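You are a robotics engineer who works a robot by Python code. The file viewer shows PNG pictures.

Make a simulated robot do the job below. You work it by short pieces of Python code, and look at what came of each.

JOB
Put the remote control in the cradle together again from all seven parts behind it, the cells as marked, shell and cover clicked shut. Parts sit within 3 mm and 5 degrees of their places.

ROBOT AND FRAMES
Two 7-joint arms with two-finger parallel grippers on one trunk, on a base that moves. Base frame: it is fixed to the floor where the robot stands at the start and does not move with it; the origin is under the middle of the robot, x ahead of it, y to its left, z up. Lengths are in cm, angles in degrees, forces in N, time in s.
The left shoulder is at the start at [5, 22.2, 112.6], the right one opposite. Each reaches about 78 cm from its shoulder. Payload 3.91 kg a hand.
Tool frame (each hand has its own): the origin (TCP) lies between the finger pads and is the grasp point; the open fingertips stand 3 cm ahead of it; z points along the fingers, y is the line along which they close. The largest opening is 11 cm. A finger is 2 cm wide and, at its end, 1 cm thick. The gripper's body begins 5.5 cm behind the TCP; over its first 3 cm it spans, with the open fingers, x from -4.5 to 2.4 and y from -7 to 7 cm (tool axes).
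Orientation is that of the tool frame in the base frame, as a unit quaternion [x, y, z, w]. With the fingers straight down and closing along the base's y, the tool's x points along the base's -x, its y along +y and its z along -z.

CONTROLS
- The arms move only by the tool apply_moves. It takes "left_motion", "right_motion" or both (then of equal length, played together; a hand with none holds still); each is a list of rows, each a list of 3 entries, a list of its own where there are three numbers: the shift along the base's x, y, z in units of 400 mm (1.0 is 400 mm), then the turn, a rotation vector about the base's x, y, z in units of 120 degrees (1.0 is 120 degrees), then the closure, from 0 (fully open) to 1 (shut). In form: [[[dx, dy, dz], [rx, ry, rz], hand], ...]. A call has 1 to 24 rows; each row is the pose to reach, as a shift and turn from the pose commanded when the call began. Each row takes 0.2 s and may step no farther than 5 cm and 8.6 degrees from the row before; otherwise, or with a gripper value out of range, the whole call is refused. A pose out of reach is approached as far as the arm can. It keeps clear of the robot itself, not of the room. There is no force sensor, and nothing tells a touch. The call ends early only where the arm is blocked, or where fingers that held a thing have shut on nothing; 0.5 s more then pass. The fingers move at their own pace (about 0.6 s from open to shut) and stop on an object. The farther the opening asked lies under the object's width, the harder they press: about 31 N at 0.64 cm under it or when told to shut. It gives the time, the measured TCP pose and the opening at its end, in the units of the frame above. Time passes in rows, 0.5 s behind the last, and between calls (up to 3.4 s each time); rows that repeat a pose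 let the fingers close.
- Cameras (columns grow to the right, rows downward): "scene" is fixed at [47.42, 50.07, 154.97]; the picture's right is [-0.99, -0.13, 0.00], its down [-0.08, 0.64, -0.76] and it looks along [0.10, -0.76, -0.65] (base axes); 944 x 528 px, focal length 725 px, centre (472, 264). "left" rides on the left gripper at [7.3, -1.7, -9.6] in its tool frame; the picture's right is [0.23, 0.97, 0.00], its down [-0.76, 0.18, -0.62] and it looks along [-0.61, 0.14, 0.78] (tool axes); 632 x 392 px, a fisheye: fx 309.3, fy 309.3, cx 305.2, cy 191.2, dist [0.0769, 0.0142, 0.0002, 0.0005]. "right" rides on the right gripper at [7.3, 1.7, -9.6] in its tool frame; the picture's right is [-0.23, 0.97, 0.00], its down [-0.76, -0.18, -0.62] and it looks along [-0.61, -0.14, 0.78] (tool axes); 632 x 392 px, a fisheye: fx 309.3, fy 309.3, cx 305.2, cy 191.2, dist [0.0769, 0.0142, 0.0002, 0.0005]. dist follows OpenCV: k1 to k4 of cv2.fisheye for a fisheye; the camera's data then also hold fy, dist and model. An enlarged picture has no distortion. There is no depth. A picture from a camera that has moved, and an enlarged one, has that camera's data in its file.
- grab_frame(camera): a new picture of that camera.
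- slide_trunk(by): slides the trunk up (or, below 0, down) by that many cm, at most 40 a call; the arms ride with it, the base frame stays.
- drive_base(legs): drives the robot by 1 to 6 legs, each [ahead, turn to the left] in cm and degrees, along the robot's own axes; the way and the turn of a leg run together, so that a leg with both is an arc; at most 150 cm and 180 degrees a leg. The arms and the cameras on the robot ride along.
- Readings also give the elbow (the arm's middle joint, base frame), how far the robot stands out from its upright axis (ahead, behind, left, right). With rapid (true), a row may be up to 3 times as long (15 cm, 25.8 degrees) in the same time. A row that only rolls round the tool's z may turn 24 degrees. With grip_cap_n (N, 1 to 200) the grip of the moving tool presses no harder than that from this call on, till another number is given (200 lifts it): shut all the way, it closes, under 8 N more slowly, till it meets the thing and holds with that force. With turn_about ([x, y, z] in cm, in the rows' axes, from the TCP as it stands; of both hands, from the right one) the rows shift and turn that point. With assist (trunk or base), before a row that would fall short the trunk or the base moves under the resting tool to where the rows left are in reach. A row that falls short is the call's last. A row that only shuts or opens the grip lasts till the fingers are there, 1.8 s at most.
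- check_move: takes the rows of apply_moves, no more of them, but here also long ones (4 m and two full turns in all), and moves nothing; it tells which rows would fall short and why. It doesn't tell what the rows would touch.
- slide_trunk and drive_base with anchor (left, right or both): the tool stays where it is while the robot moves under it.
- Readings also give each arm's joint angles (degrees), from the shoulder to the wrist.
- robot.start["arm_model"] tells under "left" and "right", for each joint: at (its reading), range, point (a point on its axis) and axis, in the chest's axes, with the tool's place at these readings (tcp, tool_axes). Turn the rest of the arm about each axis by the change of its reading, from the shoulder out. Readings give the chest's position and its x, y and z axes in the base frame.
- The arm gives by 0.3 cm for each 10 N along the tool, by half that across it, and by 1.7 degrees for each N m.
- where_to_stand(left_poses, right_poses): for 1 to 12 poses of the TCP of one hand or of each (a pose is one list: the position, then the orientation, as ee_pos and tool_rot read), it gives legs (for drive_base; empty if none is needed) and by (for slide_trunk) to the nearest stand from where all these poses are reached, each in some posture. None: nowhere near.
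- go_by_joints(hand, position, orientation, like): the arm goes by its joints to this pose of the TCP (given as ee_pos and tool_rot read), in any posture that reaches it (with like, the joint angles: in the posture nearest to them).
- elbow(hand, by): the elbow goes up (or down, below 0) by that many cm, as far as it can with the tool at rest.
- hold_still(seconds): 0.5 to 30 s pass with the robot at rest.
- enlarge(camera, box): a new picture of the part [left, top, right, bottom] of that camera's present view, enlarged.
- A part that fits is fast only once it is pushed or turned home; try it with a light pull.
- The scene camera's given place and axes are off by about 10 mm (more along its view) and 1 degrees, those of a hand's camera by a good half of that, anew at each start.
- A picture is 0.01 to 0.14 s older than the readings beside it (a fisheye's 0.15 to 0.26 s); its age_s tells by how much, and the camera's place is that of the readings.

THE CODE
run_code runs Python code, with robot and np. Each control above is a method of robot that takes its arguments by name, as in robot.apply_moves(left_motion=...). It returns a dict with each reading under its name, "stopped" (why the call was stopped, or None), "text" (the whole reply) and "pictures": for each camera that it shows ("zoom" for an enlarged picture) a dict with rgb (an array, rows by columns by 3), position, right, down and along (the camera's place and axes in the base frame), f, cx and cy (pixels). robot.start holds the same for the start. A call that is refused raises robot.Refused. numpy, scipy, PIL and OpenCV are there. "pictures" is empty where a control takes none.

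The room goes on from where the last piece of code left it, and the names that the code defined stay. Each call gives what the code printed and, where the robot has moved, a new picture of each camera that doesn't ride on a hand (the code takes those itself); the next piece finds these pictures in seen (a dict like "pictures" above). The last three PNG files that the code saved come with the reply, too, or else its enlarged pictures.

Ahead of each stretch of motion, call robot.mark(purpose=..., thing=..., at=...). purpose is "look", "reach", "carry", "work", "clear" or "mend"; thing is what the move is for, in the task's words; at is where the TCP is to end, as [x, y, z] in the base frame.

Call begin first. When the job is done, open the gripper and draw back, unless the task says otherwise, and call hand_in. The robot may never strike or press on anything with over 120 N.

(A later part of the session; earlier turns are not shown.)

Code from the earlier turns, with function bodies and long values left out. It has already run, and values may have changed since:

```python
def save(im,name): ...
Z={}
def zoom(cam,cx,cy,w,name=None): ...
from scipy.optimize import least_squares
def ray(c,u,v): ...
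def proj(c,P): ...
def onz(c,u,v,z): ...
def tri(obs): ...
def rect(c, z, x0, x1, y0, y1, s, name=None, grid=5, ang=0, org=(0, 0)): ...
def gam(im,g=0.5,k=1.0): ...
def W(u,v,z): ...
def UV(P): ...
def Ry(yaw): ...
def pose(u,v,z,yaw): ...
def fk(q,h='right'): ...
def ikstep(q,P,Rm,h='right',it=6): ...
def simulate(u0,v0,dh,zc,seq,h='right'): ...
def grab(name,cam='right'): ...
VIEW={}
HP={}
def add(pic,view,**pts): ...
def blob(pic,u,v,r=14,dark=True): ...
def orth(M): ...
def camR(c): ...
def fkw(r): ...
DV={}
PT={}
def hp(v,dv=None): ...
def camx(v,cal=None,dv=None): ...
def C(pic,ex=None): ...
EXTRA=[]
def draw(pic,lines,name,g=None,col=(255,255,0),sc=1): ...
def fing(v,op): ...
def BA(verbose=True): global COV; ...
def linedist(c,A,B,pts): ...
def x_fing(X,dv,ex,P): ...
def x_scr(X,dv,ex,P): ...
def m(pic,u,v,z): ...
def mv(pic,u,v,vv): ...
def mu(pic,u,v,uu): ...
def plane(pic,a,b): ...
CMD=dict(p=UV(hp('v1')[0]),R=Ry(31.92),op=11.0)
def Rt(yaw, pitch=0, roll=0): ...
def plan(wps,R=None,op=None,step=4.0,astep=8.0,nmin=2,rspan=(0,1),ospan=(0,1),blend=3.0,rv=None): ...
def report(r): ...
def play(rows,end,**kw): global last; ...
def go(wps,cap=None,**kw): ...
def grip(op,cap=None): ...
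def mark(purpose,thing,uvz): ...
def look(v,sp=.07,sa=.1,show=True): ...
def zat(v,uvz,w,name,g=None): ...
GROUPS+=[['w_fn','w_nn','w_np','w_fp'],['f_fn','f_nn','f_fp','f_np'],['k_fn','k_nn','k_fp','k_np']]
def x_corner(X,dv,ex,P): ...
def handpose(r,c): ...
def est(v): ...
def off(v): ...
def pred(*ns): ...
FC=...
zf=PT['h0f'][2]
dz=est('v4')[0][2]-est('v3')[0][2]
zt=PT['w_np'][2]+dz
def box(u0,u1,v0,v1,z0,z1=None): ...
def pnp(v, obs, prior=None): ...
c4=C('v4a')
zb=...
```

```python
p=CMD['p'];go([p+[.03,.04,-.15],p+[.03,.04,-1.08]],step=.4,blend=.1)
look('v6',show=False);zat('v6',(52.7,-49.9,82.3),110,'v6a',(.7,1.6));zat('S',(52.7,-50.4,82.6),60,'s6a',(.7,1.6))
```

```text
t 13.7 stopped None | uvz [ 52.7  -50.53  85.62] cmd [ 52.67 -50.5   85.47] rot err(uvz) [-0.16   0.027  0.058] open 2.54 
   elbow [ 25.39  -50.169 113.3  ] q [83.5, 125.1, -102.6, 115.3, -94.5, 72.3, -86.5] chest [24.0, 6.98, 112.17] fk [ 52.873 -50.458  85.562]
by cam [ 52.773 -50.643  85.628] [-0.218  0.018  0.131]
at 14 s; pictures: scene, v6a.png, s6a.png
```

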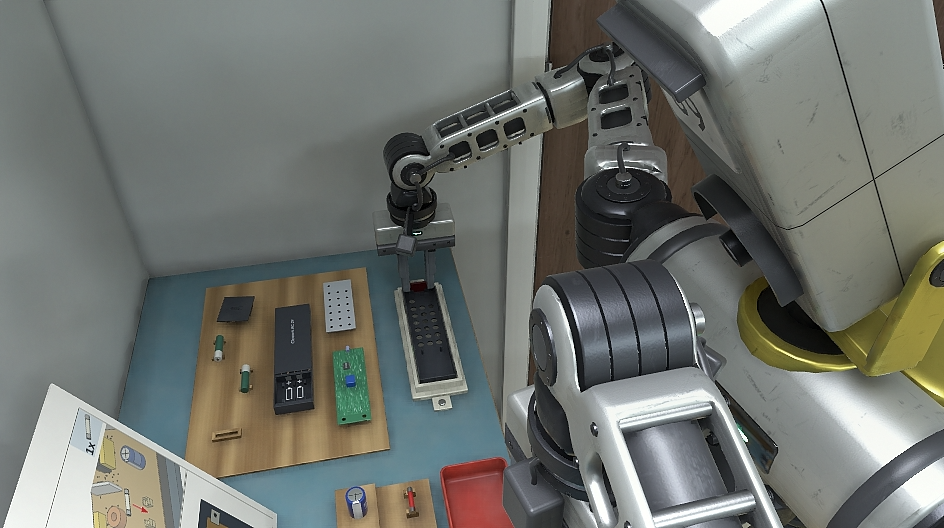

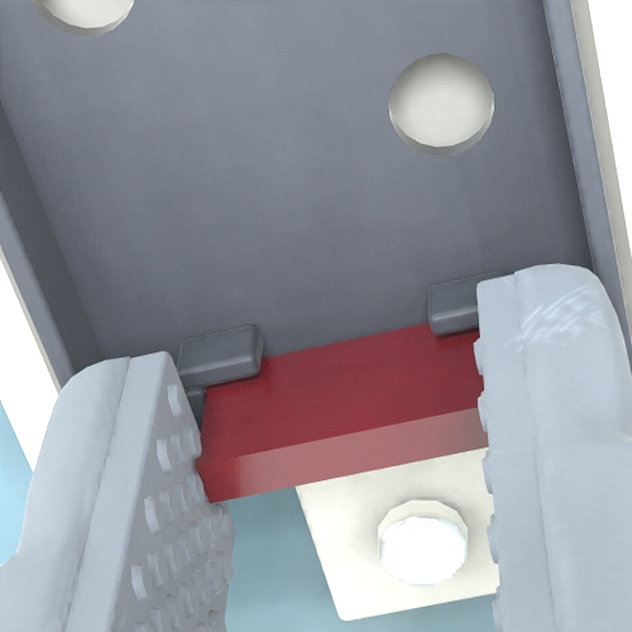

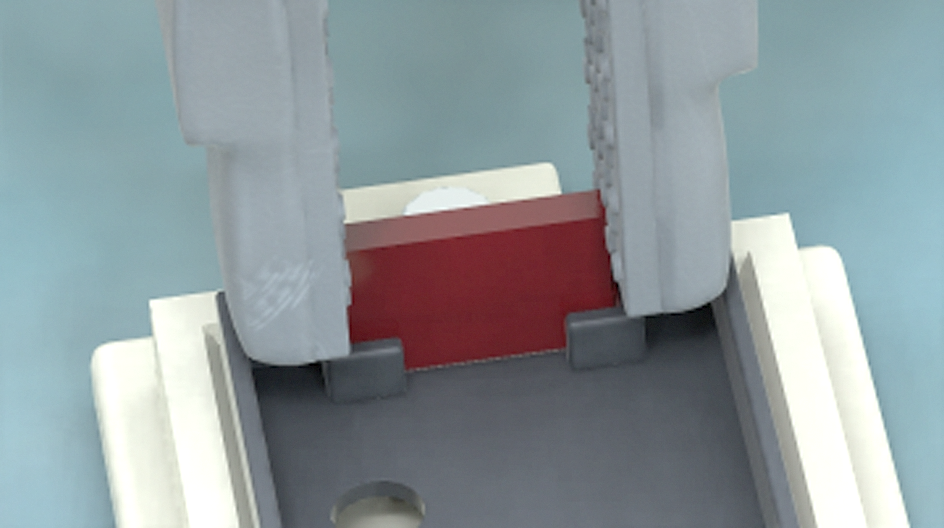

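```python
p=CMD['p'].copy()
mark('clear','red window of the remote control',p+[0,0,3])
grip(3.5)
tg=np.array([64.905,-50.55,83.69]);o=np.array([.06,0,0.0])
mark('reach','key mat of the remote control',tg)
go([p+[0,0,3.5],tg-o+[0,0,5],tg-o],op=5.6,R=Rt(-90.15),ospan=(.25,.6),blend=2.5,step=2.5)
look('v7',show=False);zat('v7',(64.9,-49.6,81),190,'v7a');zat('S',(64.9,-50.5,81),100,'s7a');zat('S',(52.7,-45,81.5),150,'s7b',(.7,1.6))
pred('v7a')
```

```text
t 14.7 stopped None | uvz [ 52.785 -50.528  85.38 ] cmd [ 52.67 -50.5   85.47] rot err(uvz) [-0.16   0.027  0.058] open 3.53 
   elbow [ 25.39  -50.169 113.3  ] q [83.5, 125.0, -102.8, 115.3, -94.6, 72.0, -86.4] chest [24.0, 6.98, 112.16] fk [ 52.934 -50.41   85.45 ]
t 17.4 stopped None | uvz [ 64.907 -50.524  83.73 ] cmd [ 64.845 -50.55   83.69 ] rot err(uvz) [-0.133  0.187  0.115] open 5.57 
   elbow [ 37.848 -51.614 112.67 ] q [80.6, 100.5, -101.2, 94.2, -89.9, 69.7, -83.5] chest [23.99, 6.82, 112.52] fk [ 64.94  -50.576  83.619]
by cam [ 64.901 -50.588  83.645] [-0.15   0.189  0.205]
v7a {'m_fn': [524, 607], 'm_np': [61, 49], 'd0f': [474, 580], 'd1f': [457, 511], 'd1n': [313, 537], 'd6f': [351, 60], 'd6n': [154, 110], 'd3m': [341, 382]}
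at 17 s; pictures: scene, v7a.png, s7a.png, s7b.png
```

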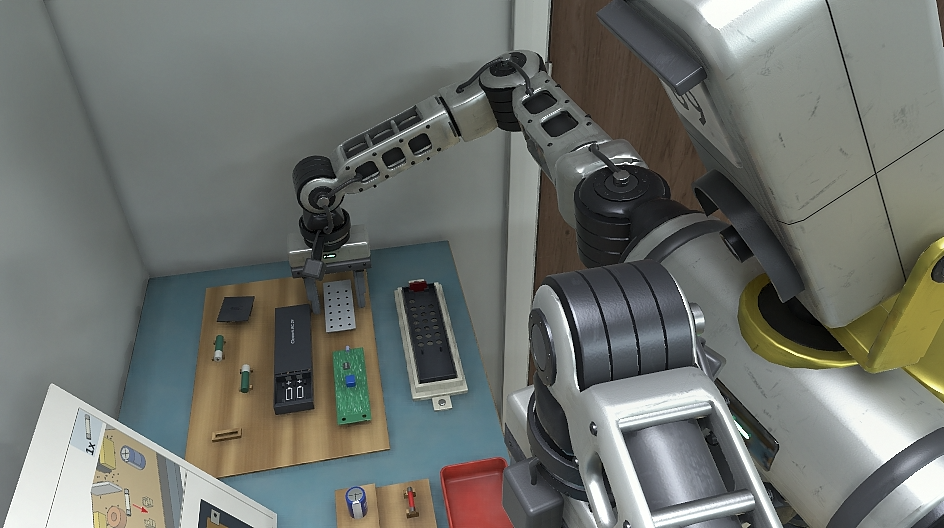

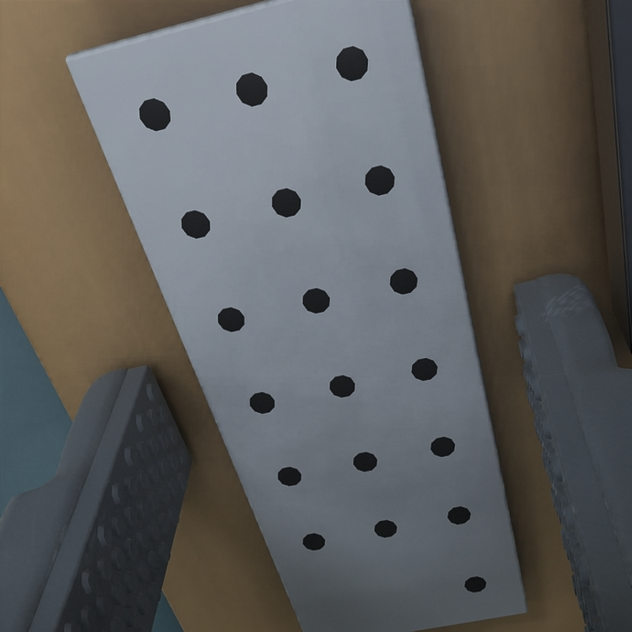

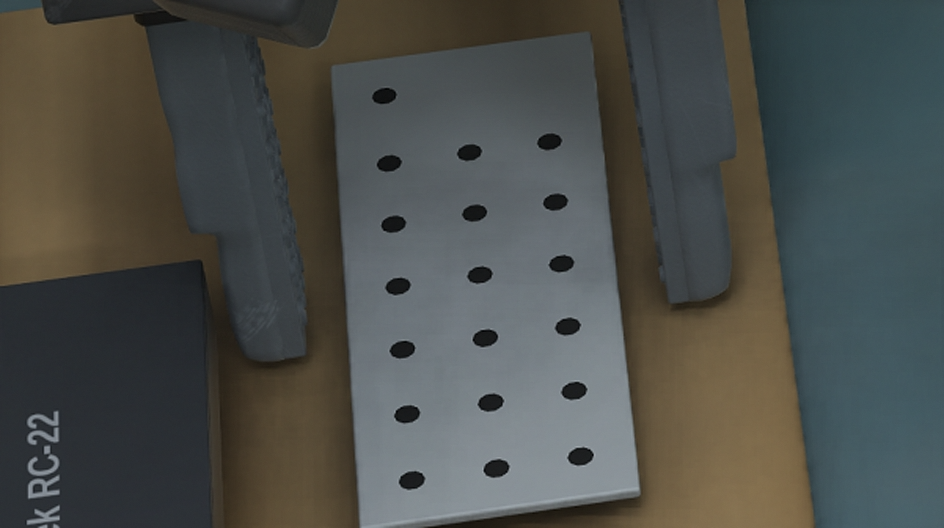

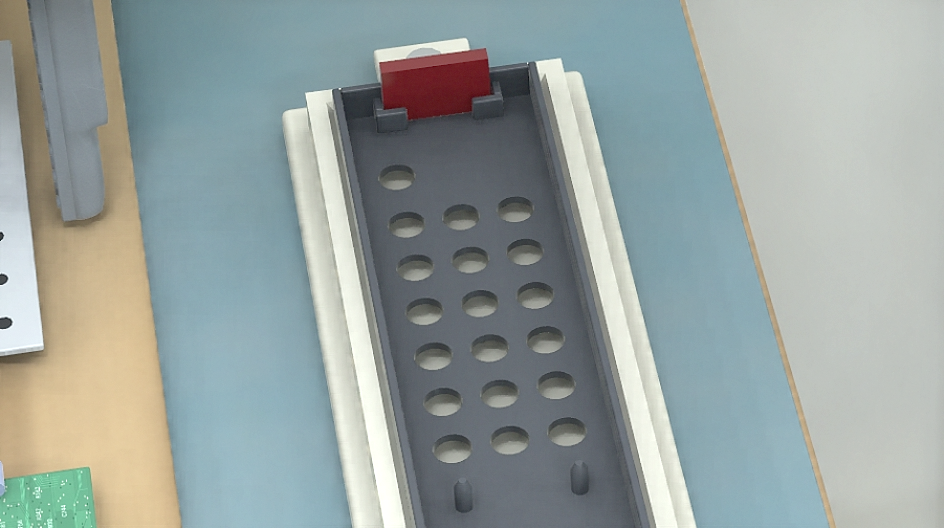

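```python
add('v7a','v7',m_fn=(526,612),m_np=(66,60),**{k:blob('v7a',*p,r=24) for k,p in dict(d0f=(475,584),d1f=(459,515),d1n=(314,541),d6f=(352,63),d6n=(155,114),d3m=(342,386)).items()})
FC+=[('v7a','v7',-2.79,1,(147,365)),('v7a','v7',2.79,1,(514,284)),('s7a','v7',2.79,1,(306,355)),('s7a','v7',-2.79,1,(668,304))]
BA(False);print(est('v7'),off('v7'))
for k in('m_fn','m_nn','m_np','m_fp','d0f','d1f','d1n','d6f','d6n','b_fn','h0f','f_fn'):print(k,UV(PT[k]))
zf=PT['h0f'][2]
for n,p in dict(h0f=(397,177.5),h1f=(406,224),h1n=(515,209),h6f=(451.5,448.5),h6n=(567,432)).items(): print(n,m('s7b',*p,zf))
```

```text
x_corner [ 1.  -0.3 -0.1  0.1  0.5  0.7  0.1 -2.7  0.5 -2.7  0.3  0.5 -0.3 -0.4  0.2 -0.1 -0.3 -0.5 -0.2  0.   0.7 -0.6 -0.5 -0.1  1.4  0.4  0.  -0.1  0.4 -0.3  1.6
 -0.1 -0.6 -0.2  1.3 -0.  -0.2  0.4  0.  -0.5  0.5 -0.8]
x_scr [ 0.1  0.1  0.2 -0.3  0.1  0.2 -0.4  0.2]
cost 47.4 n 256 
S [-0.629  0.281  0.347 -0.567 -0.495  0.17 ] [0.149 0.125 0.153 0.07  0.072 0.078] 
M [ 0.263  0.555 -0.239  0.034 -0.489  0.54 ] [0.024 0.022 0.033 0.069 0.082 0.071] 
pt sd [0.047 0.057 0.05 ] {'w': 1.0, 'sa': 0.548, 'sy': 1.375, 'sz': -4.515, 'tip': 3.001, 'pad': 0.081, 'wc': 0.96}
v0 [-0.021 -0.099  0.027  0.182 -0.01   0.076]
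v1 [-0.046 -0.09  -0.044 -0.042  0.039 -0.038]
v2 [ 0.048 -0.026  0.041 -0.028  0.015 -0.007]
v3 [-0.004  0.075 -0.014  0.011  0.008 -0.007]
v4 [ 0.011  0.023  0.058 -0.012 -0.019 -0.006]
v5 [-0.  0.  0. -0.  0.  0.]
v6 [ 0.  0. -0. -0.  0. -0.]
v7 [-0.019  0.033 -0.06   0.01  -0.005 -0.022]
(array([ 64.904, -50.523,  83.614]), array([-0.134,  0.18 , -0.012])) [ 0.059  0.027 -0.076]
m_fn [ 67.018 -56.119  80.952]
m_nn [ 62.779 -56.115  80.952]
m_np [ 62.808 -45.074  80.947]
m_fp [ 67.049 -45.091  80.949]
d0f [ 66.212 -55.177  80.952]
d1f [ 66.216 -53.476  80.952]
d1n [ 63.615 -53.47   80.952]
d6f [ 66.233 -45.97   80.951]
d6n [ 63.631 -45.959  80.953]
b_fn [ 85.043 -59.377  80.358]
h0f [ 54.001 -48.458  81.502]
f_fn [ 55.165 -50.943  82.372]
h0f [ 54.042 -48.463  81.502]
h1f [ 54.054 -46.804  81.502]
h1n [ 51.447 -46.787  81.502]
h6f [ 54.063 -39.295  81.502]
h6n [ 51.444 -39.271  81.502]
at 17 s; pictures: none, as the robot has not moved
```

```python
r=grip(0,cap=12)
if 3.8<r['right_opening']<4.4:
    p=CMD['p'].copy();tg=np.array([64.904-12.17,-50.523+6.68,85.50])
    mark('carry','key mat of the remote control',tg)
    o=np.array([.06,.03,0.0])
    go([p+[0,0,5],tg-o+[0,0,3.2],tg-o],R=Rt(-90.2),blend=2.5,step=2.2)
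look('v8',show=False);zat('v8',(52.7,-43.2,82.7),200,'v8a',(.8,1.3));zat('S',(52.7,-44,82.3),135,'s8a',(.7,1.5))
```

```text
t 19.1 stopped None | uvz [ 64.907 -50.524  83.72 ] cmd [ 64.845 -50.55   83.69 ] rot err(uvz) [-0.133  0.187  0.115] open 4.21 
   elbow [ 37.848 -51.614 112.67 ] q [80.6, 100.5, -101.2, 94.2, -89.9, 69.6, -83.5] chest [23.99, 6.82, 112.52] fk [ 64.973 -50.572  83.619]
t 22.6 stopped None | uvz [ 52.667 -43.993  85.45 ] cmd [ 52.674 -43.873  85.5  ] rot err(uvz) [-0.066  0.093  0.258] open 4.21 
   elbow [ 26.077 -50.385 113.5  ] q [83.7, 123.5, -104.6, 127.1, -99.5, 72.2, -72.4] chest [23.97, 6.84, 112.48] fk [ 52.751 -44.076  85.46 ]
by cam [ 52.614 -44.041  85.48 ] [-0.054  0.095  0.263]
at 23 s; pictures: scene, v8a.png, s8a.png
```

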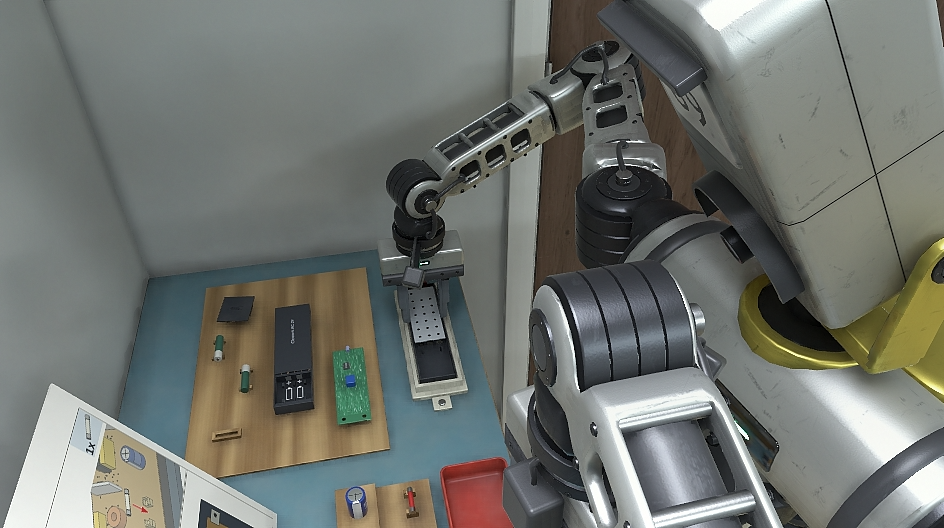

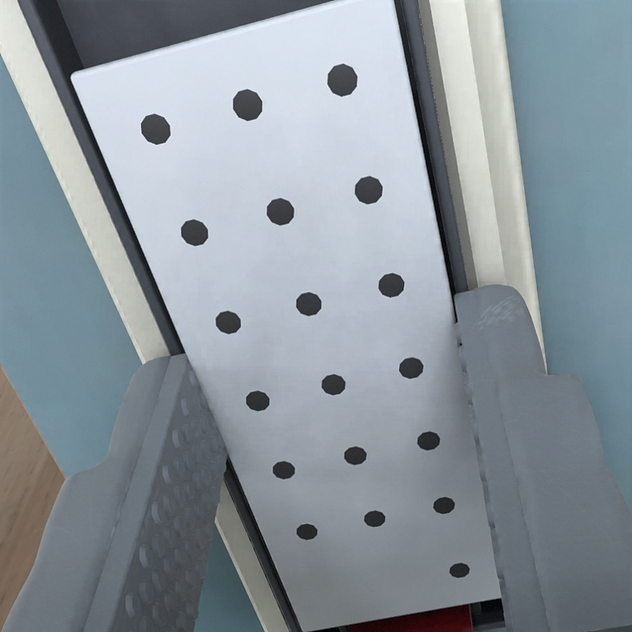

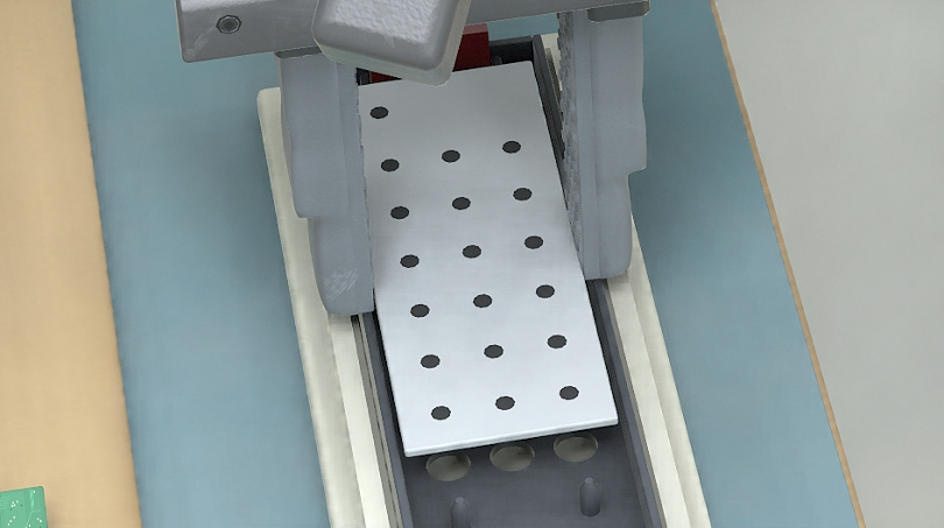

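```python
hd=dict(d0f=(459,570),d1f=(444,505),d1n=(307,531),d6f=(342,80),d6n=(155,129),d3m=(333,384));sd_=dict(d0f=(379,113),d1f=(390,165),d1n=(512,147),d6f=(441,413),d6n=(569,393),d3m=(472,252))
for k in hd:
    a=blob('v8a',*hd[k],r=22);b=blob('s8a',*sd_[k],r=12)
    add('v8a','v8',**{k+'8':a});add('s8a','S',**{k+'8':b})
    print(k,UV(tri([(C('v8a'),*a),(C('s8a'),*b)])[0]),m('v8a',*a,82.8),m('s8a',*b,82.8))
FC+=[('v8a','v8',-2.105,1,(186,353)),('v8a','v8',2.105,1,(453,294)),('s8a','v8',2.105,1,(374,310)),('s8a','v8',-2.105,1,(586,280))]
def x_mat8(X,dv,ex,P):
    return [(np.linalg.norm(P[a+'8']-P[b+'8'])-np.linalg.norm(P[a]-P[b]))/.005 for a,b in[('d0f','d6f'),('d1n','d6n'),('d6f','d6n'),('d1f','d1n'),('d3m','d6f'),('d3m','d0f')]]
EXTRA.append(x_mat8)
for v in('v5','v6'): HP.pop(v)
BA(False);print(est('v8'),off('v8'))
for k in hd: print(k,UV(PT[k+'8']))
zf=PT['h0f'][2]
for n,p in dict(h0f=(397,177.5),h1f=(406,224),h1n=(515,209),h6f=(451.5,448.5),h6n=(567,432)).items(): print(n,m('s7b',*p,zf))
print(m('s8a',448.5,466,zf),m('s8a',576,447.5,zf),PT['f_fn'][2])
```

```text
d0f [ 53.965 -49.223  82.313] [ 53.955 -48.738  82.8  ] [ 54.057 -48.684  82.8  ]
d1f [ 53.991 -47.197  82.608] [ 53.955 -47.033  82.8  ] [ 54.058 -46.987  82.8  ]
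d1n [ 51.447 -46.808  83.045] [ 51.335 -47.063  82.8  ] [ 51.453 -47.023  82.8  ]
d6f [ 54.009 -39.505  82.8  ] [ 53.958 -39.505  82.8  ] [ 54.06  -39.502  82.8  ]
d6n [ 51.415 -39.477  82.885] [ 51.336 -39.513  82.8  ] [ 51.457 -39.533  82.8  ]
d3m [ 52.709 -43.988  82.845] [ 52.648 -44.033  82.8  ] [ 52.757 -44.012  82.8  ]
x_corner [ 0.8 -0.3 -0.1  0.   0.3  0.8  0.1 -2.8  0.5 -2.7  0.3  0.5 -0.4 -0.4  0.1 -0.1 -0.4 -0.5 -0.5  0.1  0.7 -0.6 -0.5 -0.1  1.6  0.4 -0.2 -0.1  0.4 -0.3  1.5
 -0.2 -0.4 -0.2  1.2  0.  -0.2  0.4 -0.  -0.5  0.6 -0.9  2.9 -0.4  0.1  0.3  0.4  0.6 -0.9  0.2]
x_scr [ 0.1  0.1  0.2 -0.3  0.   0.2 -0.4  0.2]
x_mat8 [-0.   0.   1.1  1.6  0.  -0. ]
cost 54.2 n 276 
S [-0.644  0.32   0.397 -0.569 -0.488  0.164] [0.148 0.122 0.149 0.069 0.071 0.076] 
M [ 0.264  0.563 -0.244  0.048 -0.483  0.553] [0.024 0.021 0.032 0.069 0.081 0.07 ] 
pt sd [0.045 0.054 0.048] {'w': 1.0, 'sa': 0.548, 'sy': 1.387, 'sz': -4.531, 'tip': 3.001, 'pad': 0.084, 'wc': 0.961}
v0 [-0.054 -0.1    0.045  0.184 -0.009  0.075]
v1 [-0.058 -0.085 -0.035 -0.037  0.046 -0.035]
v2 [ 0.043 -0.028  0.043 -0.029  0.015 -0.006]
v3 [-0.01   0.072 -0.016  0.01   0.008 -0.007]
v4 [-0.011  0.008  0.067 -0.017 -0.02  -0.006]
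v7 [-0.033  0.017 -0.057  0.007 -0.004 -0.021]
v8 [ 0.064  0.031 -0.018  0.012 -0.007 -0.006]
(array([ 52.733, -44.02 ,  85.445]), array([-0.051,  0.084,  0.054])) [ 0.059 -0.147 -0.055]
d0f [ 54.032 -48.685  82.819]
d1f [ 54.028 -47.072  82.729]
d1n [ 51.423 -47.003  82.835]
d6f [ 54.039 -39.473  82.84 ]
d6n [ 51.432 -39.486  82.852]
d3m [ 52.735 -43.98   82.847]
h0f [ 54.017 -48.471  81.506]
h1f [ 54.029 -46.811  81.506]
h1n [ 51.421 -46.795  81.506]
h6f [ 54.04  -39.298  81.506]
h6n [ 51.418 -39.274  81.506]
[ 53.985 -39.281  81.506] [ 51.382 -39.265  81.506] 82.3754399368637
at 23 s; pictures: none, as the robot has not moved
```

```python
go([CMD['p']+[-.03,.22,-.02]],step=.4)
zat('S',(52.7,-44,82.3),135,'s9a',(.7,1.5))
for k in hd:
    b=blob('s9a',*proj(C('s9a'),PT[k+'8']+W(0,.22,-.05))[0],r=12);print(k,m('s9a',*b,82.78))
```

```text
t 23.3 stopped None | uvz [ 52.611 -43.816  85.54 ] cmd [ 52.644 -43.653  85.48 ] rot err(uvz) [-0.253 -0.039  0.165] open 4.21 
   elbow [ 26.077 -50.385 113.5  ] q [83.6, 123.4, -104.6, 127.6, -99.8, 72.2, -71.7] chest [23.98, 6.82, 112.48] fk [ 52.734 -43.861  85.457]
d0f [ 53.934 -48.601  82.78 ]
d1f [ 53.939 -46.9    82.78 ]
d1n [ 51.332 -46.928  82.78 ]
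d6f [ 53.962 -39.397  82.78 ]
d6n [ 51.356 -39.422  82.78 ]
d3m [ 52.645 -43.915  82.78 ]
at 23 s; pictures: scene, s9a.png
```

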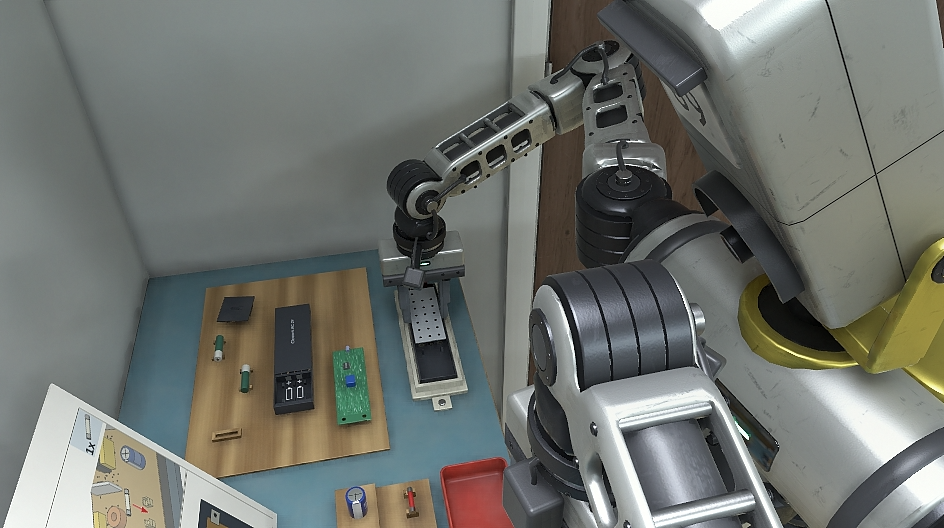

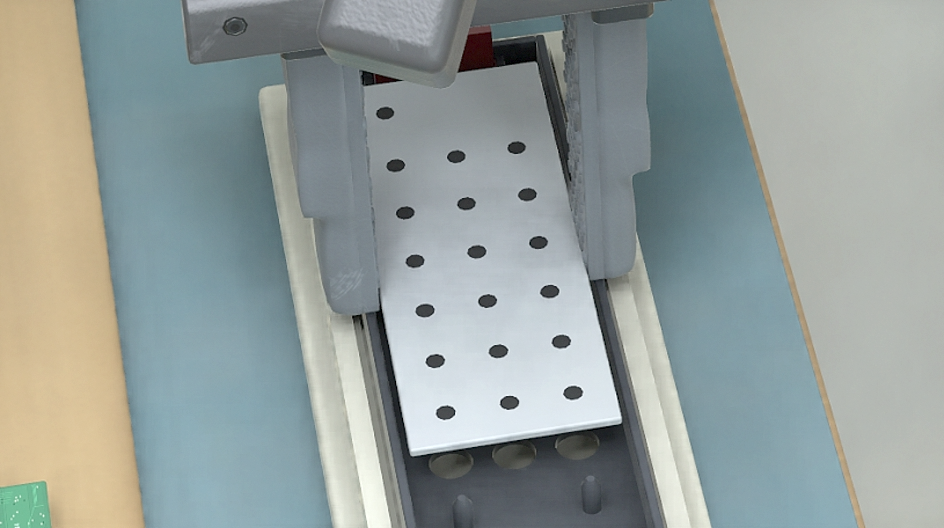

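```python
print(m('s9a',451,464.5,zf),m('s9a',578,446,zf))
look('v9');zat('v9',(65,-42.5,81.5),130,'v9a');zat('v9',(66,-53,81.5),150,'v9b',(.8,1.3));pred('v9a','v9b');print(est('v9'))
```

```text
[ 53.953 -39.178  81.506] [ 51.344 -39.164  81.506]
by cam [ 52.558 -43.815  85.519] [-0.227  0.007  0.11 ]
v9a {'m_np': [66, 526], 'm_fp': [313, 475], 'd6f': [250, 529], 'd6n': [104, 558], 'p_fn': [391, 197], 'p_nn': [77, 276]}
v9b {'m_fn': [265, 368], 'm_nn': [89, 394], 'm_np': [154, 11], 's_nn': [491, 208], 'd0f': [238, 348], 'd1f': [254, 301], 'd1n': [137, 319], 'd6f': [347, 13], 'd6n': [194, 44], 'd3m': [220, 215]}
(array([ 52.615, -43.824,  85.515]), array([-0.24 , -0.016, -0.063]))
at 23 s; pictures: v9.png, v9a.png, v9b.png
```

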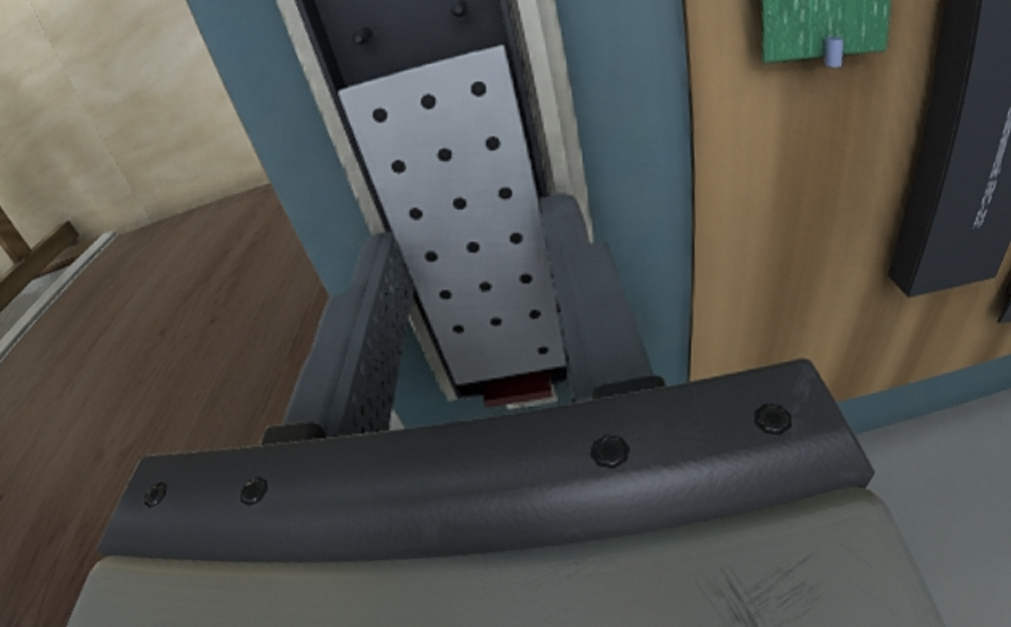

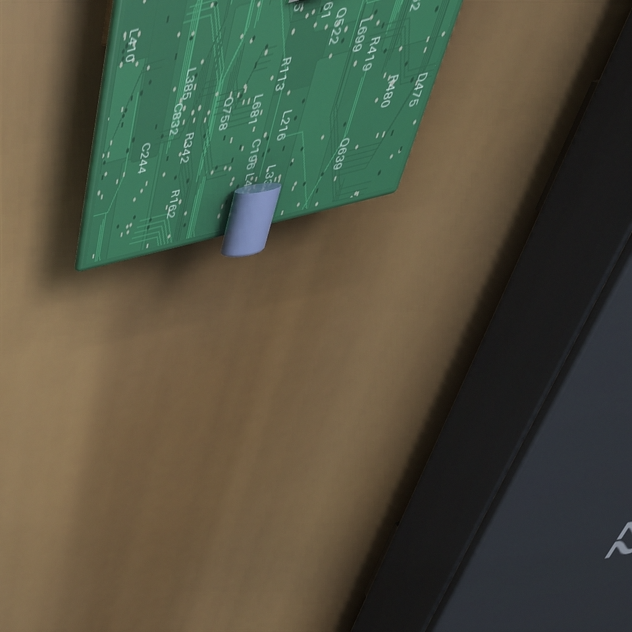

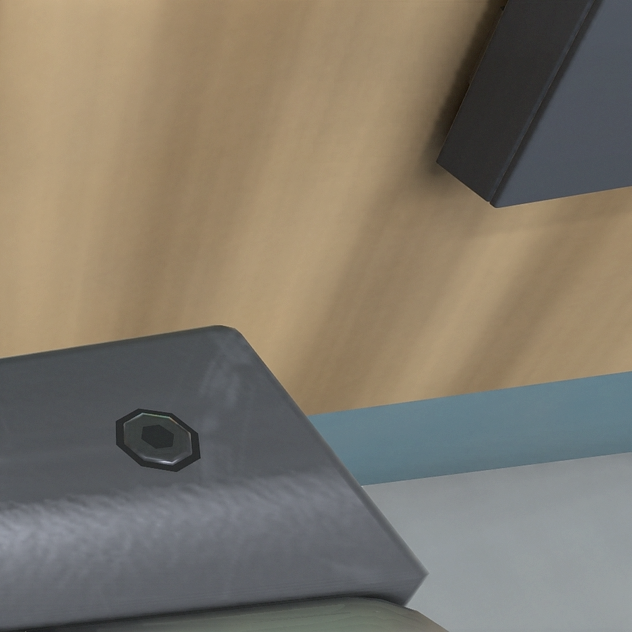

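```python
zat('v9',(52.7,-38.3,82.3),130,'v9c',(.7,1.6));zat('S',(52.7,-41,82.3),80,'s9b',(.7,1.5));zoom('scene',437,380,70,'tail2');VIEW['tail2']='S';save(gam(Z['tail2']['rgb'],.7,1.6),'tail2.png')
```

```text
at 23 s; pictures: v9c.png, s9b.png, tail2.png
```

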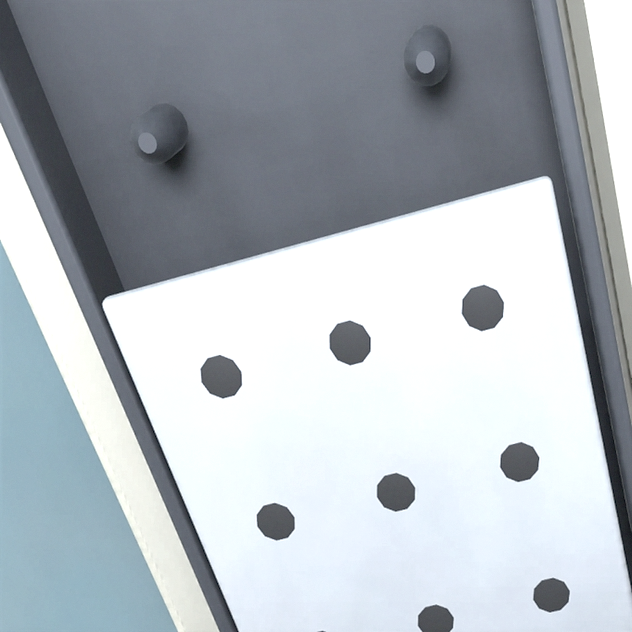

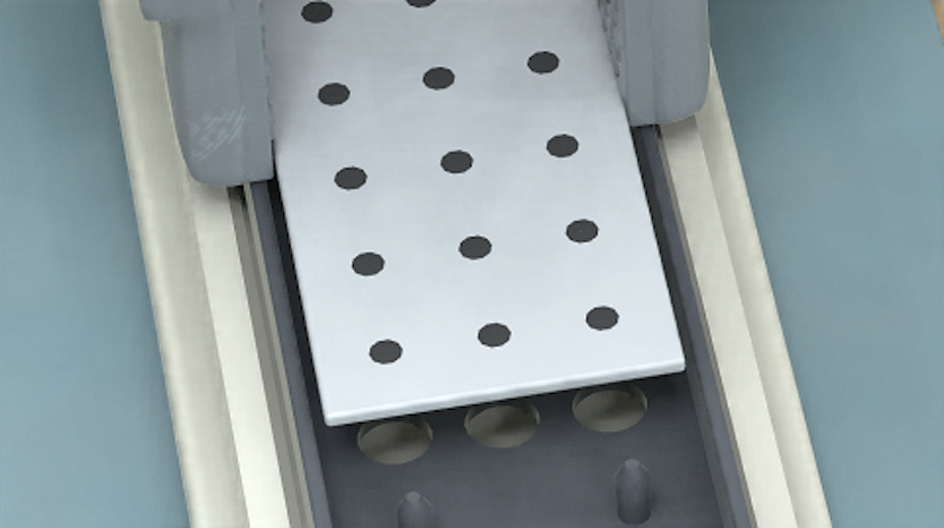

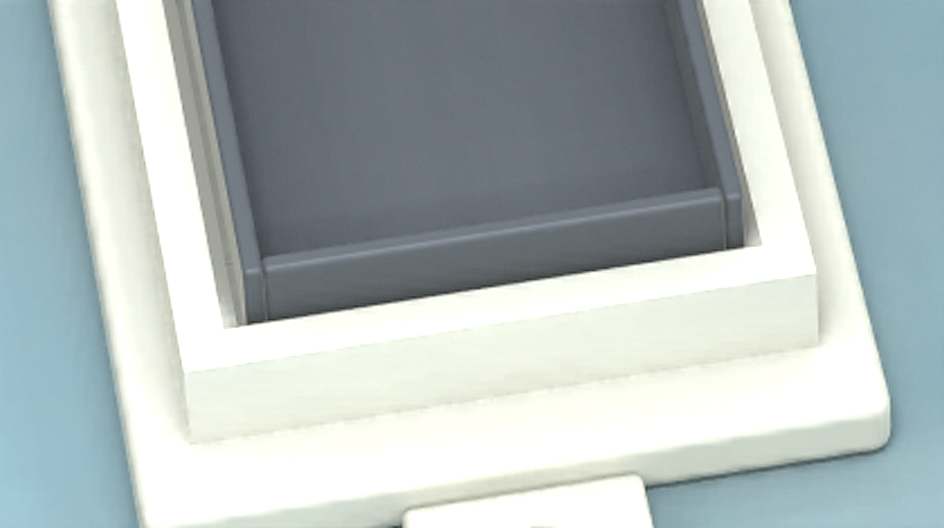

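```python
zp=PT['pin_n'][2];print(zp)
add('v9a','v9',p_nn=(79,270),p_fn=(398,190));add('v9b','v9',s_nn=(497,207))
add('v9c','v9',pin_f9=(425.5,62),pin_n9=(147.5,143),d6f9=blob('v9c',483,308,r=32),d6n9=blob('v9c',221,376,r=32))
add('s9b','S',pin_f9=(414,498),pin_n9=(631.5,465),d6f9=blob('s9b',386,352,r=22),d6n9=blob('s9b',602,318,r=22))
GROUPS+=[['pin_n','pin_f9','pin_n9'],['d6f9','d6n9']]
FC+=[('s9b','v9',2.105,1,(274,179)),('s9b','v9',-2.105,1,(633,126))]
def x_mat9(X,dv,ex,P):
    return [(np.linalg.norm(P['d6f9']-P['d6n9'])-np.linalg.norm(P['d6f']-P['d6n']))/.005,(np.linalg.norm(P['pin_f9']-P['pin_n9'])-2.6)/.01]
EXTRA.append(x_mat9)
BA(False);print(est('v9'),off('v9'),est('v8'))
for k in('pin_f9','pin_n9','d6f9','d6n9','d6f8','f_fn','h0f'):print(k,UV(PT[k]))
zf=PT['h0f'][2];print(m('s9b',395,438.5,zf),m('s9b',610,406.5,zf))
```

```text
82.3336449395184
x_corner [ 0.6 -0.2 -0.   0.   0.2  0.8  0.1 -2.7  0.7 -2.7  0.2  0.5 -0.4 -0.2  0.1 -0.  -0.3 -0.6 -0.7  0.2  0.8 -0.6 -0.6 -0.   1.8  0.4 -0.4 -0.   0.5 -0.3  1.4
 -0.2 -0.3 -0.2  1.1  0.1 -0.2  0.4 -0.1 -0.4  0.7 -0.9  2.8 -0.4  0.2  0.3  0.3  0.6 -0.8  0.2  0.6 -0.3 -1.7  0.9]
x_scr [ 0.1  0.1  0.2 -0.3  0.   0.1 -0.4  0.2]
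x_mat8 [-0.  0. -0. -0.  0.  0.]
x_mat9 [ 0.  -0.2]
cost 57.8 n 297 
S [-0.662  0.319  0.443 -0.553 -0.491  0.166] [0.144 0.117 0.138 0.065 0.068 0.074] 
M [ 0.263  0.574 -0.247  0.072 -0.478  0.584] [0.023 0.02  0.031 0.065 0.078 0.067] 
pt sd [0.043 0.051 0.046] {'w': 1.0, 'sa': 0.547, 'sy': 1.429, 'sz': -4.6, 'tip': 3.001, 'pad': 0.087, 'wc': 0.96}
v0 [-0.054 -0.07   0.046  0.187 -0.021  0.086]
v1 [-0.058 -0.075 -0.033 -0.019  0.043 -0.011]
v2 [ 0.04  -0.024  0.057 -0.011  0.009  0.009]
v3 [-0.012  0.077 -0.005  0.01   0.01  -0.007]
v4 [-0.02   0.021  0.085 -0.012 -0.028  0.01 ]
v7 [-0.04   0.026 -0.043  0.01  -0.003 -0.013]
v8 [ 0.057  0.028 -0.016  0.013 -0.005  0.001]
v9 [ 0.029 -0.038 -0.062 -0.037  0.029 -0.117]
(array([ 52.63 , -43.869,  85.454]), array([-0.266,  0.023, -0.18 ])) [-0.014 -0.216 -0.026] (array([ 52.725, -44.021,  85.448]), array([-0.05 ,  0.085,  0.062]))
pin_f9 [ 53.945 -37.398  82.342]
pin_n9 [ 51.346 -37.386  82.346]
d6f9 [ 53.963 -39.336  82.85 ]
d6n9 [ 51.358 -39.335  82.855]
d6f8 [ 54.032 -39.485  82.829]
f_fn [ 55.137 -50.936  82.396]
h0f [ 53.973 -48.45   81.525]
[ 53.946 -39.178  81.525] [ 51.344 -39.175  81.525]
at 23 s; pictures: none, as the robot has not moved
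```

```python
go([CMD['p']+[0,.13,.07]],step=.4)
look('v10',show=False);zat('v10',(52.7,-38.2,82.3),130,'v10c',(.7,1.6));zat('S',(52.7,-41,82.3),80,'s10b',(.7,1.5))
def quick(pic,P,r,dark=True): 
    b=blob(pic,*proj(C(pic),P)[0],r=r,dark=dark);return m(pic,*b,P[2])
for k in('pin_f9','pin_n9'): print(k,quick('v10c',PT[k],18,False))
for k in('d6f9','d6n9'): print(k,quick('v10c',PT[k]+W(0,.15,.03),32),quick('s10b',PT[k]+W(0,.15,.03),22))
```

```text
t 23.9 stopped None | uvz [ 52.603 -43.718  85.42 ] cmd [ 52.644 -43.523  85.55 ] rot err(uvz) [-0.133  0.187  0.165] open 4.21 
   elbow [ 25.749 -50.293 113.66 ] q [83.5, 123.4, -104.6, 128.0, -99.8, 72.3, -71.3] chest [23.99, 6.82, 112.47] fk [ 52.636 -43.641  85.447]
by cam [ 52.573 -43.675  85.435] [-0.092  0.094  0.111]
pin_f9 [ 53.895 -37.253  82.342]
pin_n9 [ 51.257 -37.286  82.346]
d6f9 [ 53.918 -39.135  82.88 ] [ 53.9   -39.121  82.88 ]
d6n9 [ 51.319 -39.135  82.885] [ 51.297 -39.144  82.885]
at 24 s; pictures: scene, v10c.png, s10b.png
```

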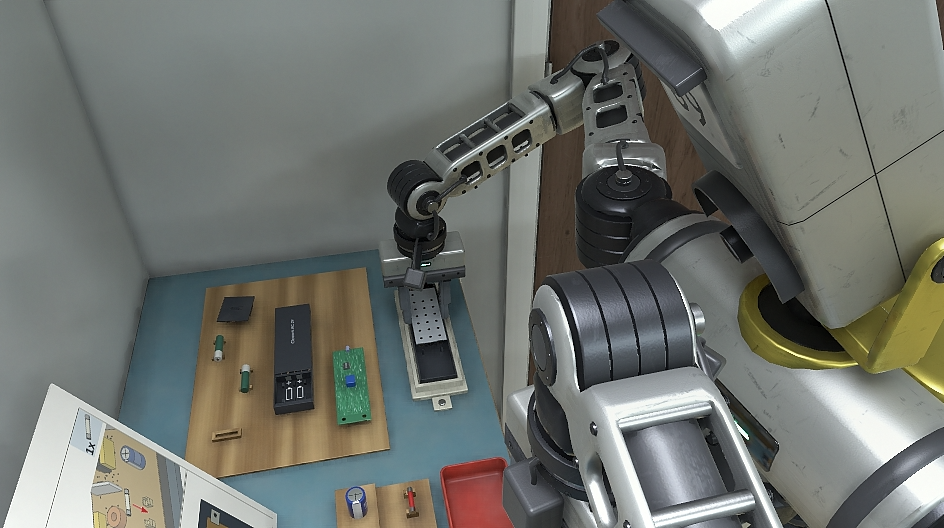

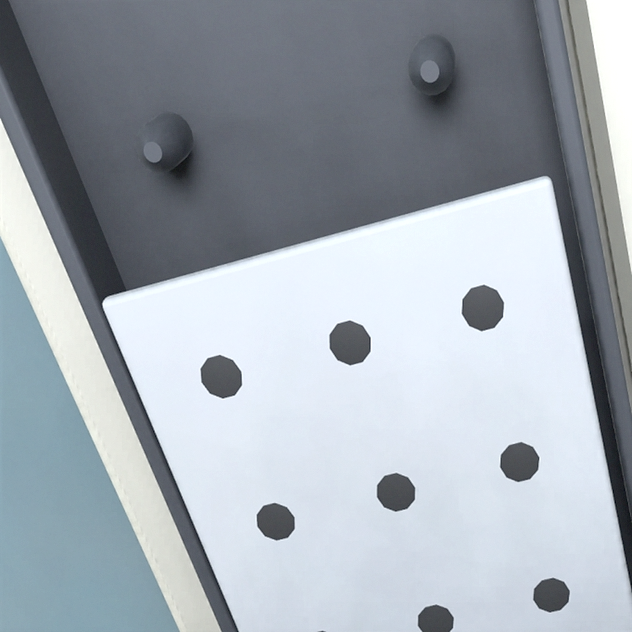

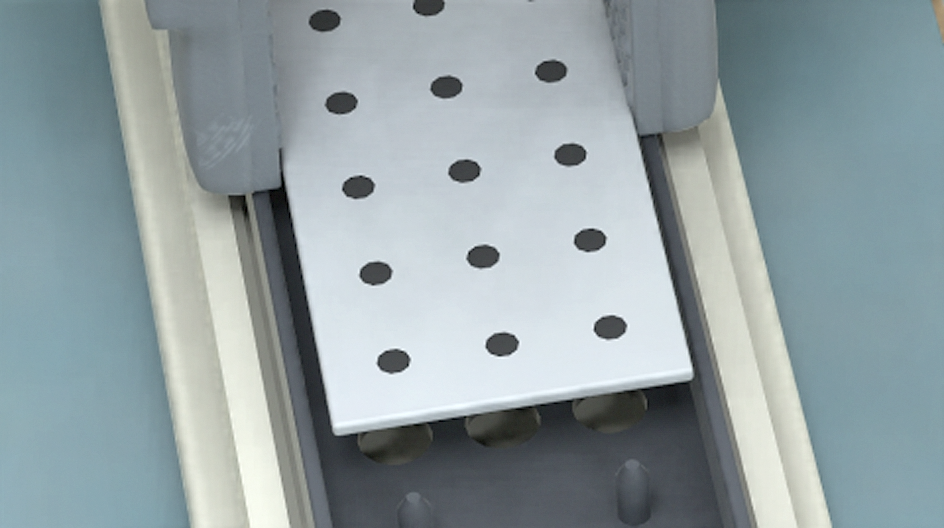

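```python
mark('clear','key mat of the remote control',CMD['p'])
grip(5.2)
look('v11',show=False);zat('v11',(52.7,-42,82),230,'v11a',(.7,1.4));zat('S',(52.7,-43,82),130,'s11b',(.7,1.5))
```

```text
t 24.9 stopped None | uvz [ 52.519 -43.562  85.41 ] cmd [ 52.644 -43.523  85.55 ] rot err(uvz) [-0.066  0.093  0.165] open 5.2 
   elbow [ 26.29  -50.564 113.76 ] q [83.5, 123.3, -104.6, 128.1, -99.9, 72.3, -71.1] chest [23.99, 6.82, 112.48] fk [ 52.674 -43.574  85.459]
by cam [ 52.605 -43.538  85.455] [-0.096  0.095  0.224]
at 25 s; pictures: scene, v11a.png, s11b.png
```

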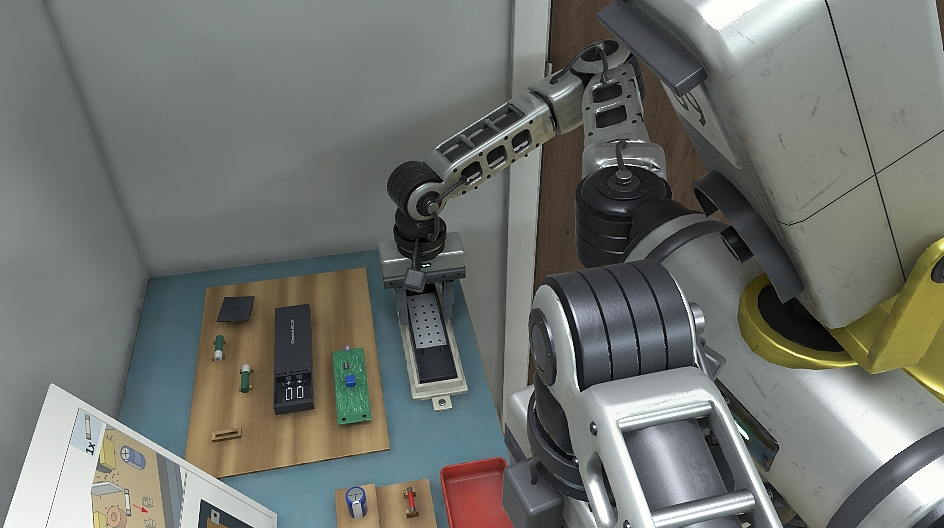

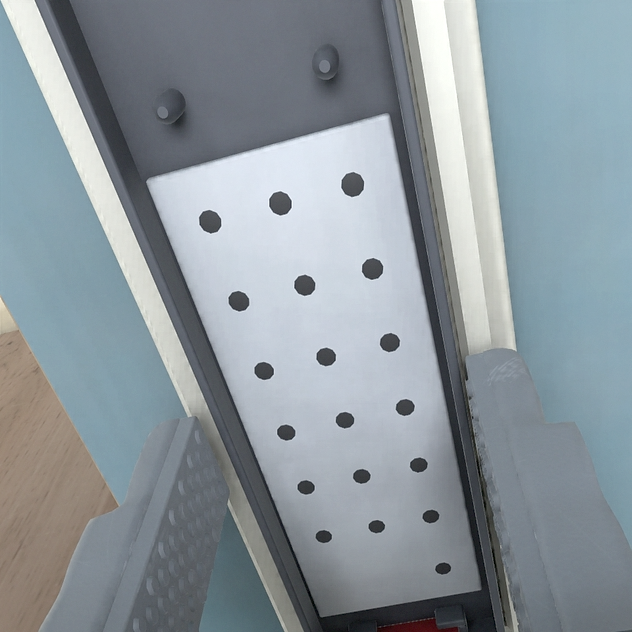

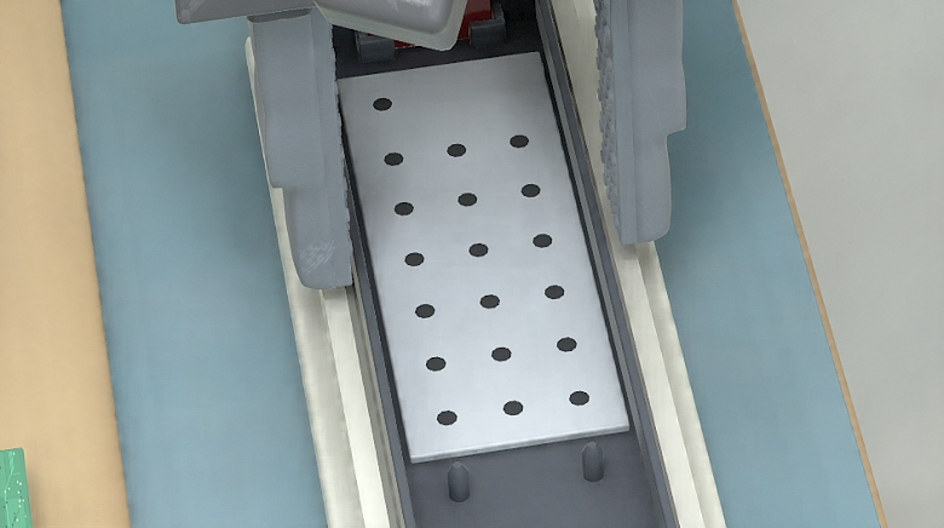

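```python
print(m('s11b',458,466,82.344),m('s11b',591.5,446,82.344))
pnp('v11',[('v11a',324.5,66,'pin_f9'),('v11a',162.5,113,'pin_n9')])
hd=dict(d0f=(443,568),d1f=(431,516),d1n=(323,536),d6f=(352,184),d6n=(210,221),d3m=(345,420));sd_=dict(d0f=(382,104),d1f=(394,159),d1n=(519,141),d6f=(447,418),d6n=(579,398),d3m=(478,250))
for k in hd:
    a=blob('v11a',*hd[k],r=17);b=blob('s11b',*sd_[k],r=14)
    print(k,UV(tri([(C('v11a'),*a),(C('s11b'),*b)])[0]),m('v11a',*a,81.69),m('s11b',*b,81.69))
for a,b in[((446,212),(302,364)),((498,207),(290,313)),((502,252),(337,313)),((449,258),(350,364)),((505,275),(355,309)),((453,282),(368,357))]:
    P,e=tri([(C('pcb'),*a),(C('h1pcb'),*b)]);print('cube',UV(P),e)
for k in('p_fn','p_nn','p_np','p_fp','ph_f','ph_n'):print(k,UV(PT[k]))
print('led',UV(tri([(C('v9a'),241,256),(C('h1pcb'),87,337)])[0]))
```

```text
[ 53.944 -37.385  82.344] [ 51.366 -37.382  82.344]
v11 res [-0.   0.5 -0.1 -0.8] 
 est (array([ 52.575, -43.495,  85.429]), array([-0.077,  0.094, -0.013])) off [-0.069  0.028 -0.121]
d0f [ 53.923 -48.214  81.975] [ 53.897 -48.478  81.69 ] [ 53.902 -48.528  81.69 ]
d1f [ 53.916 -46.631  81.871] [ 53.898 -46.775  81.69 ] [ 53.904 -46.825  81.69 ]
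d1n [ 51.322 -46.672  81.825] [ 51.294 -46.774  81.69 ] [ 51.298 -46.826  81.69 ]
d6f [ 53.91  -39.249  81.763] [ 53.903 -39.267  81.69 ] [ 53.905 -39.32   81.69 ]
d6n [ 51.314 -39.246  81.765] [ 51.297 -39.264  81.69 ] [ 51.303 -39.32   81.69 ]
d3m [ 52.615 -43.712  81.797] [ 52.599 -43.773  81.69 ] [ 52.601 -43.823  81.69 ]
cube [ 64.793 -34.879  82.305] [0.031 0.031]
cube [ 63.566 -34.727  82.277] [0.057 0.057]
cube [ 63.606 -33.556  82.096] [0.029 0.029]
cube [ 64.839 -33.641  82.158] [0.048 0.048]
cube [ 63.619 -33.299  81.621] [0.018 0.018]
cube [ 64.825 -33.408  81.598] [0.041 0.041]
p_fn [ 66.319 -40.443  81.462]
p_nn [ 62.052 -40.428  81.463]
p_np [ 62.095 -27.616  81.46 ]
p_fp [ 66.341 -27.616  81.459]
ph_f [ 65.528 -28.271  81.461]
ph_n [ 62.923 -28.277  81.46 ]
led [ 64.111 -40.69   81.905]
at 25 s; pictures: none, as the robot has not moved
```

```python
for v in('v10','v11'): HP.pop(v)
p=CMD['p'].copy();tg=np.array([64.2,-34.05,84.66]);o=np.array([.02,-.02,-.06])
mark('reach','circuit board of the remote control',tg)
go([p+[0,0,3.5],tg-o+[0,0,4.3],tg-o],op=2.6,R=Rt(-90.25),ospan=(.25,.6),blend=2.2,step=2.5)
look('v12',show=False);zat('v12',(64.2,-32.6,81.6),240,'v12a');zat('S',(64.2,-34,81.5),150,'s12a');pred('v12a')
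```

```text
t 27.6 stopped None | uvz [ 64.067 -34.106  84.74 ] cmd [ 64.18 -34.03  84.72] rot err(uvz) [-0.253 -0.039  0.215] open 2.51 
   elbow [ 41.815 -50.844 111.99 ] q [79.6, 92.4, -98.1, 119.4, -99.1, 73.8, -48.6] chest [23.94, 6.9, 112.51] fk [ 64.128 -34.11   84.729]
by cam [ 63.914 -34.174  84.71 ] [-0.16   0.001  0.324]
v12a {'p_fn': [481, 592], 'p_nn': [325, 618], 'p_np': [119, 97], 'p_fp': [374, 22], 'ph_f': [334, 85], 'ph_n': [183, 128], 's_np': [588, 234], 's_nc': [596, 494], 's_npb': [568, 205]}
at 28 s; pictures: scene, v12a.png, s12a.png
```

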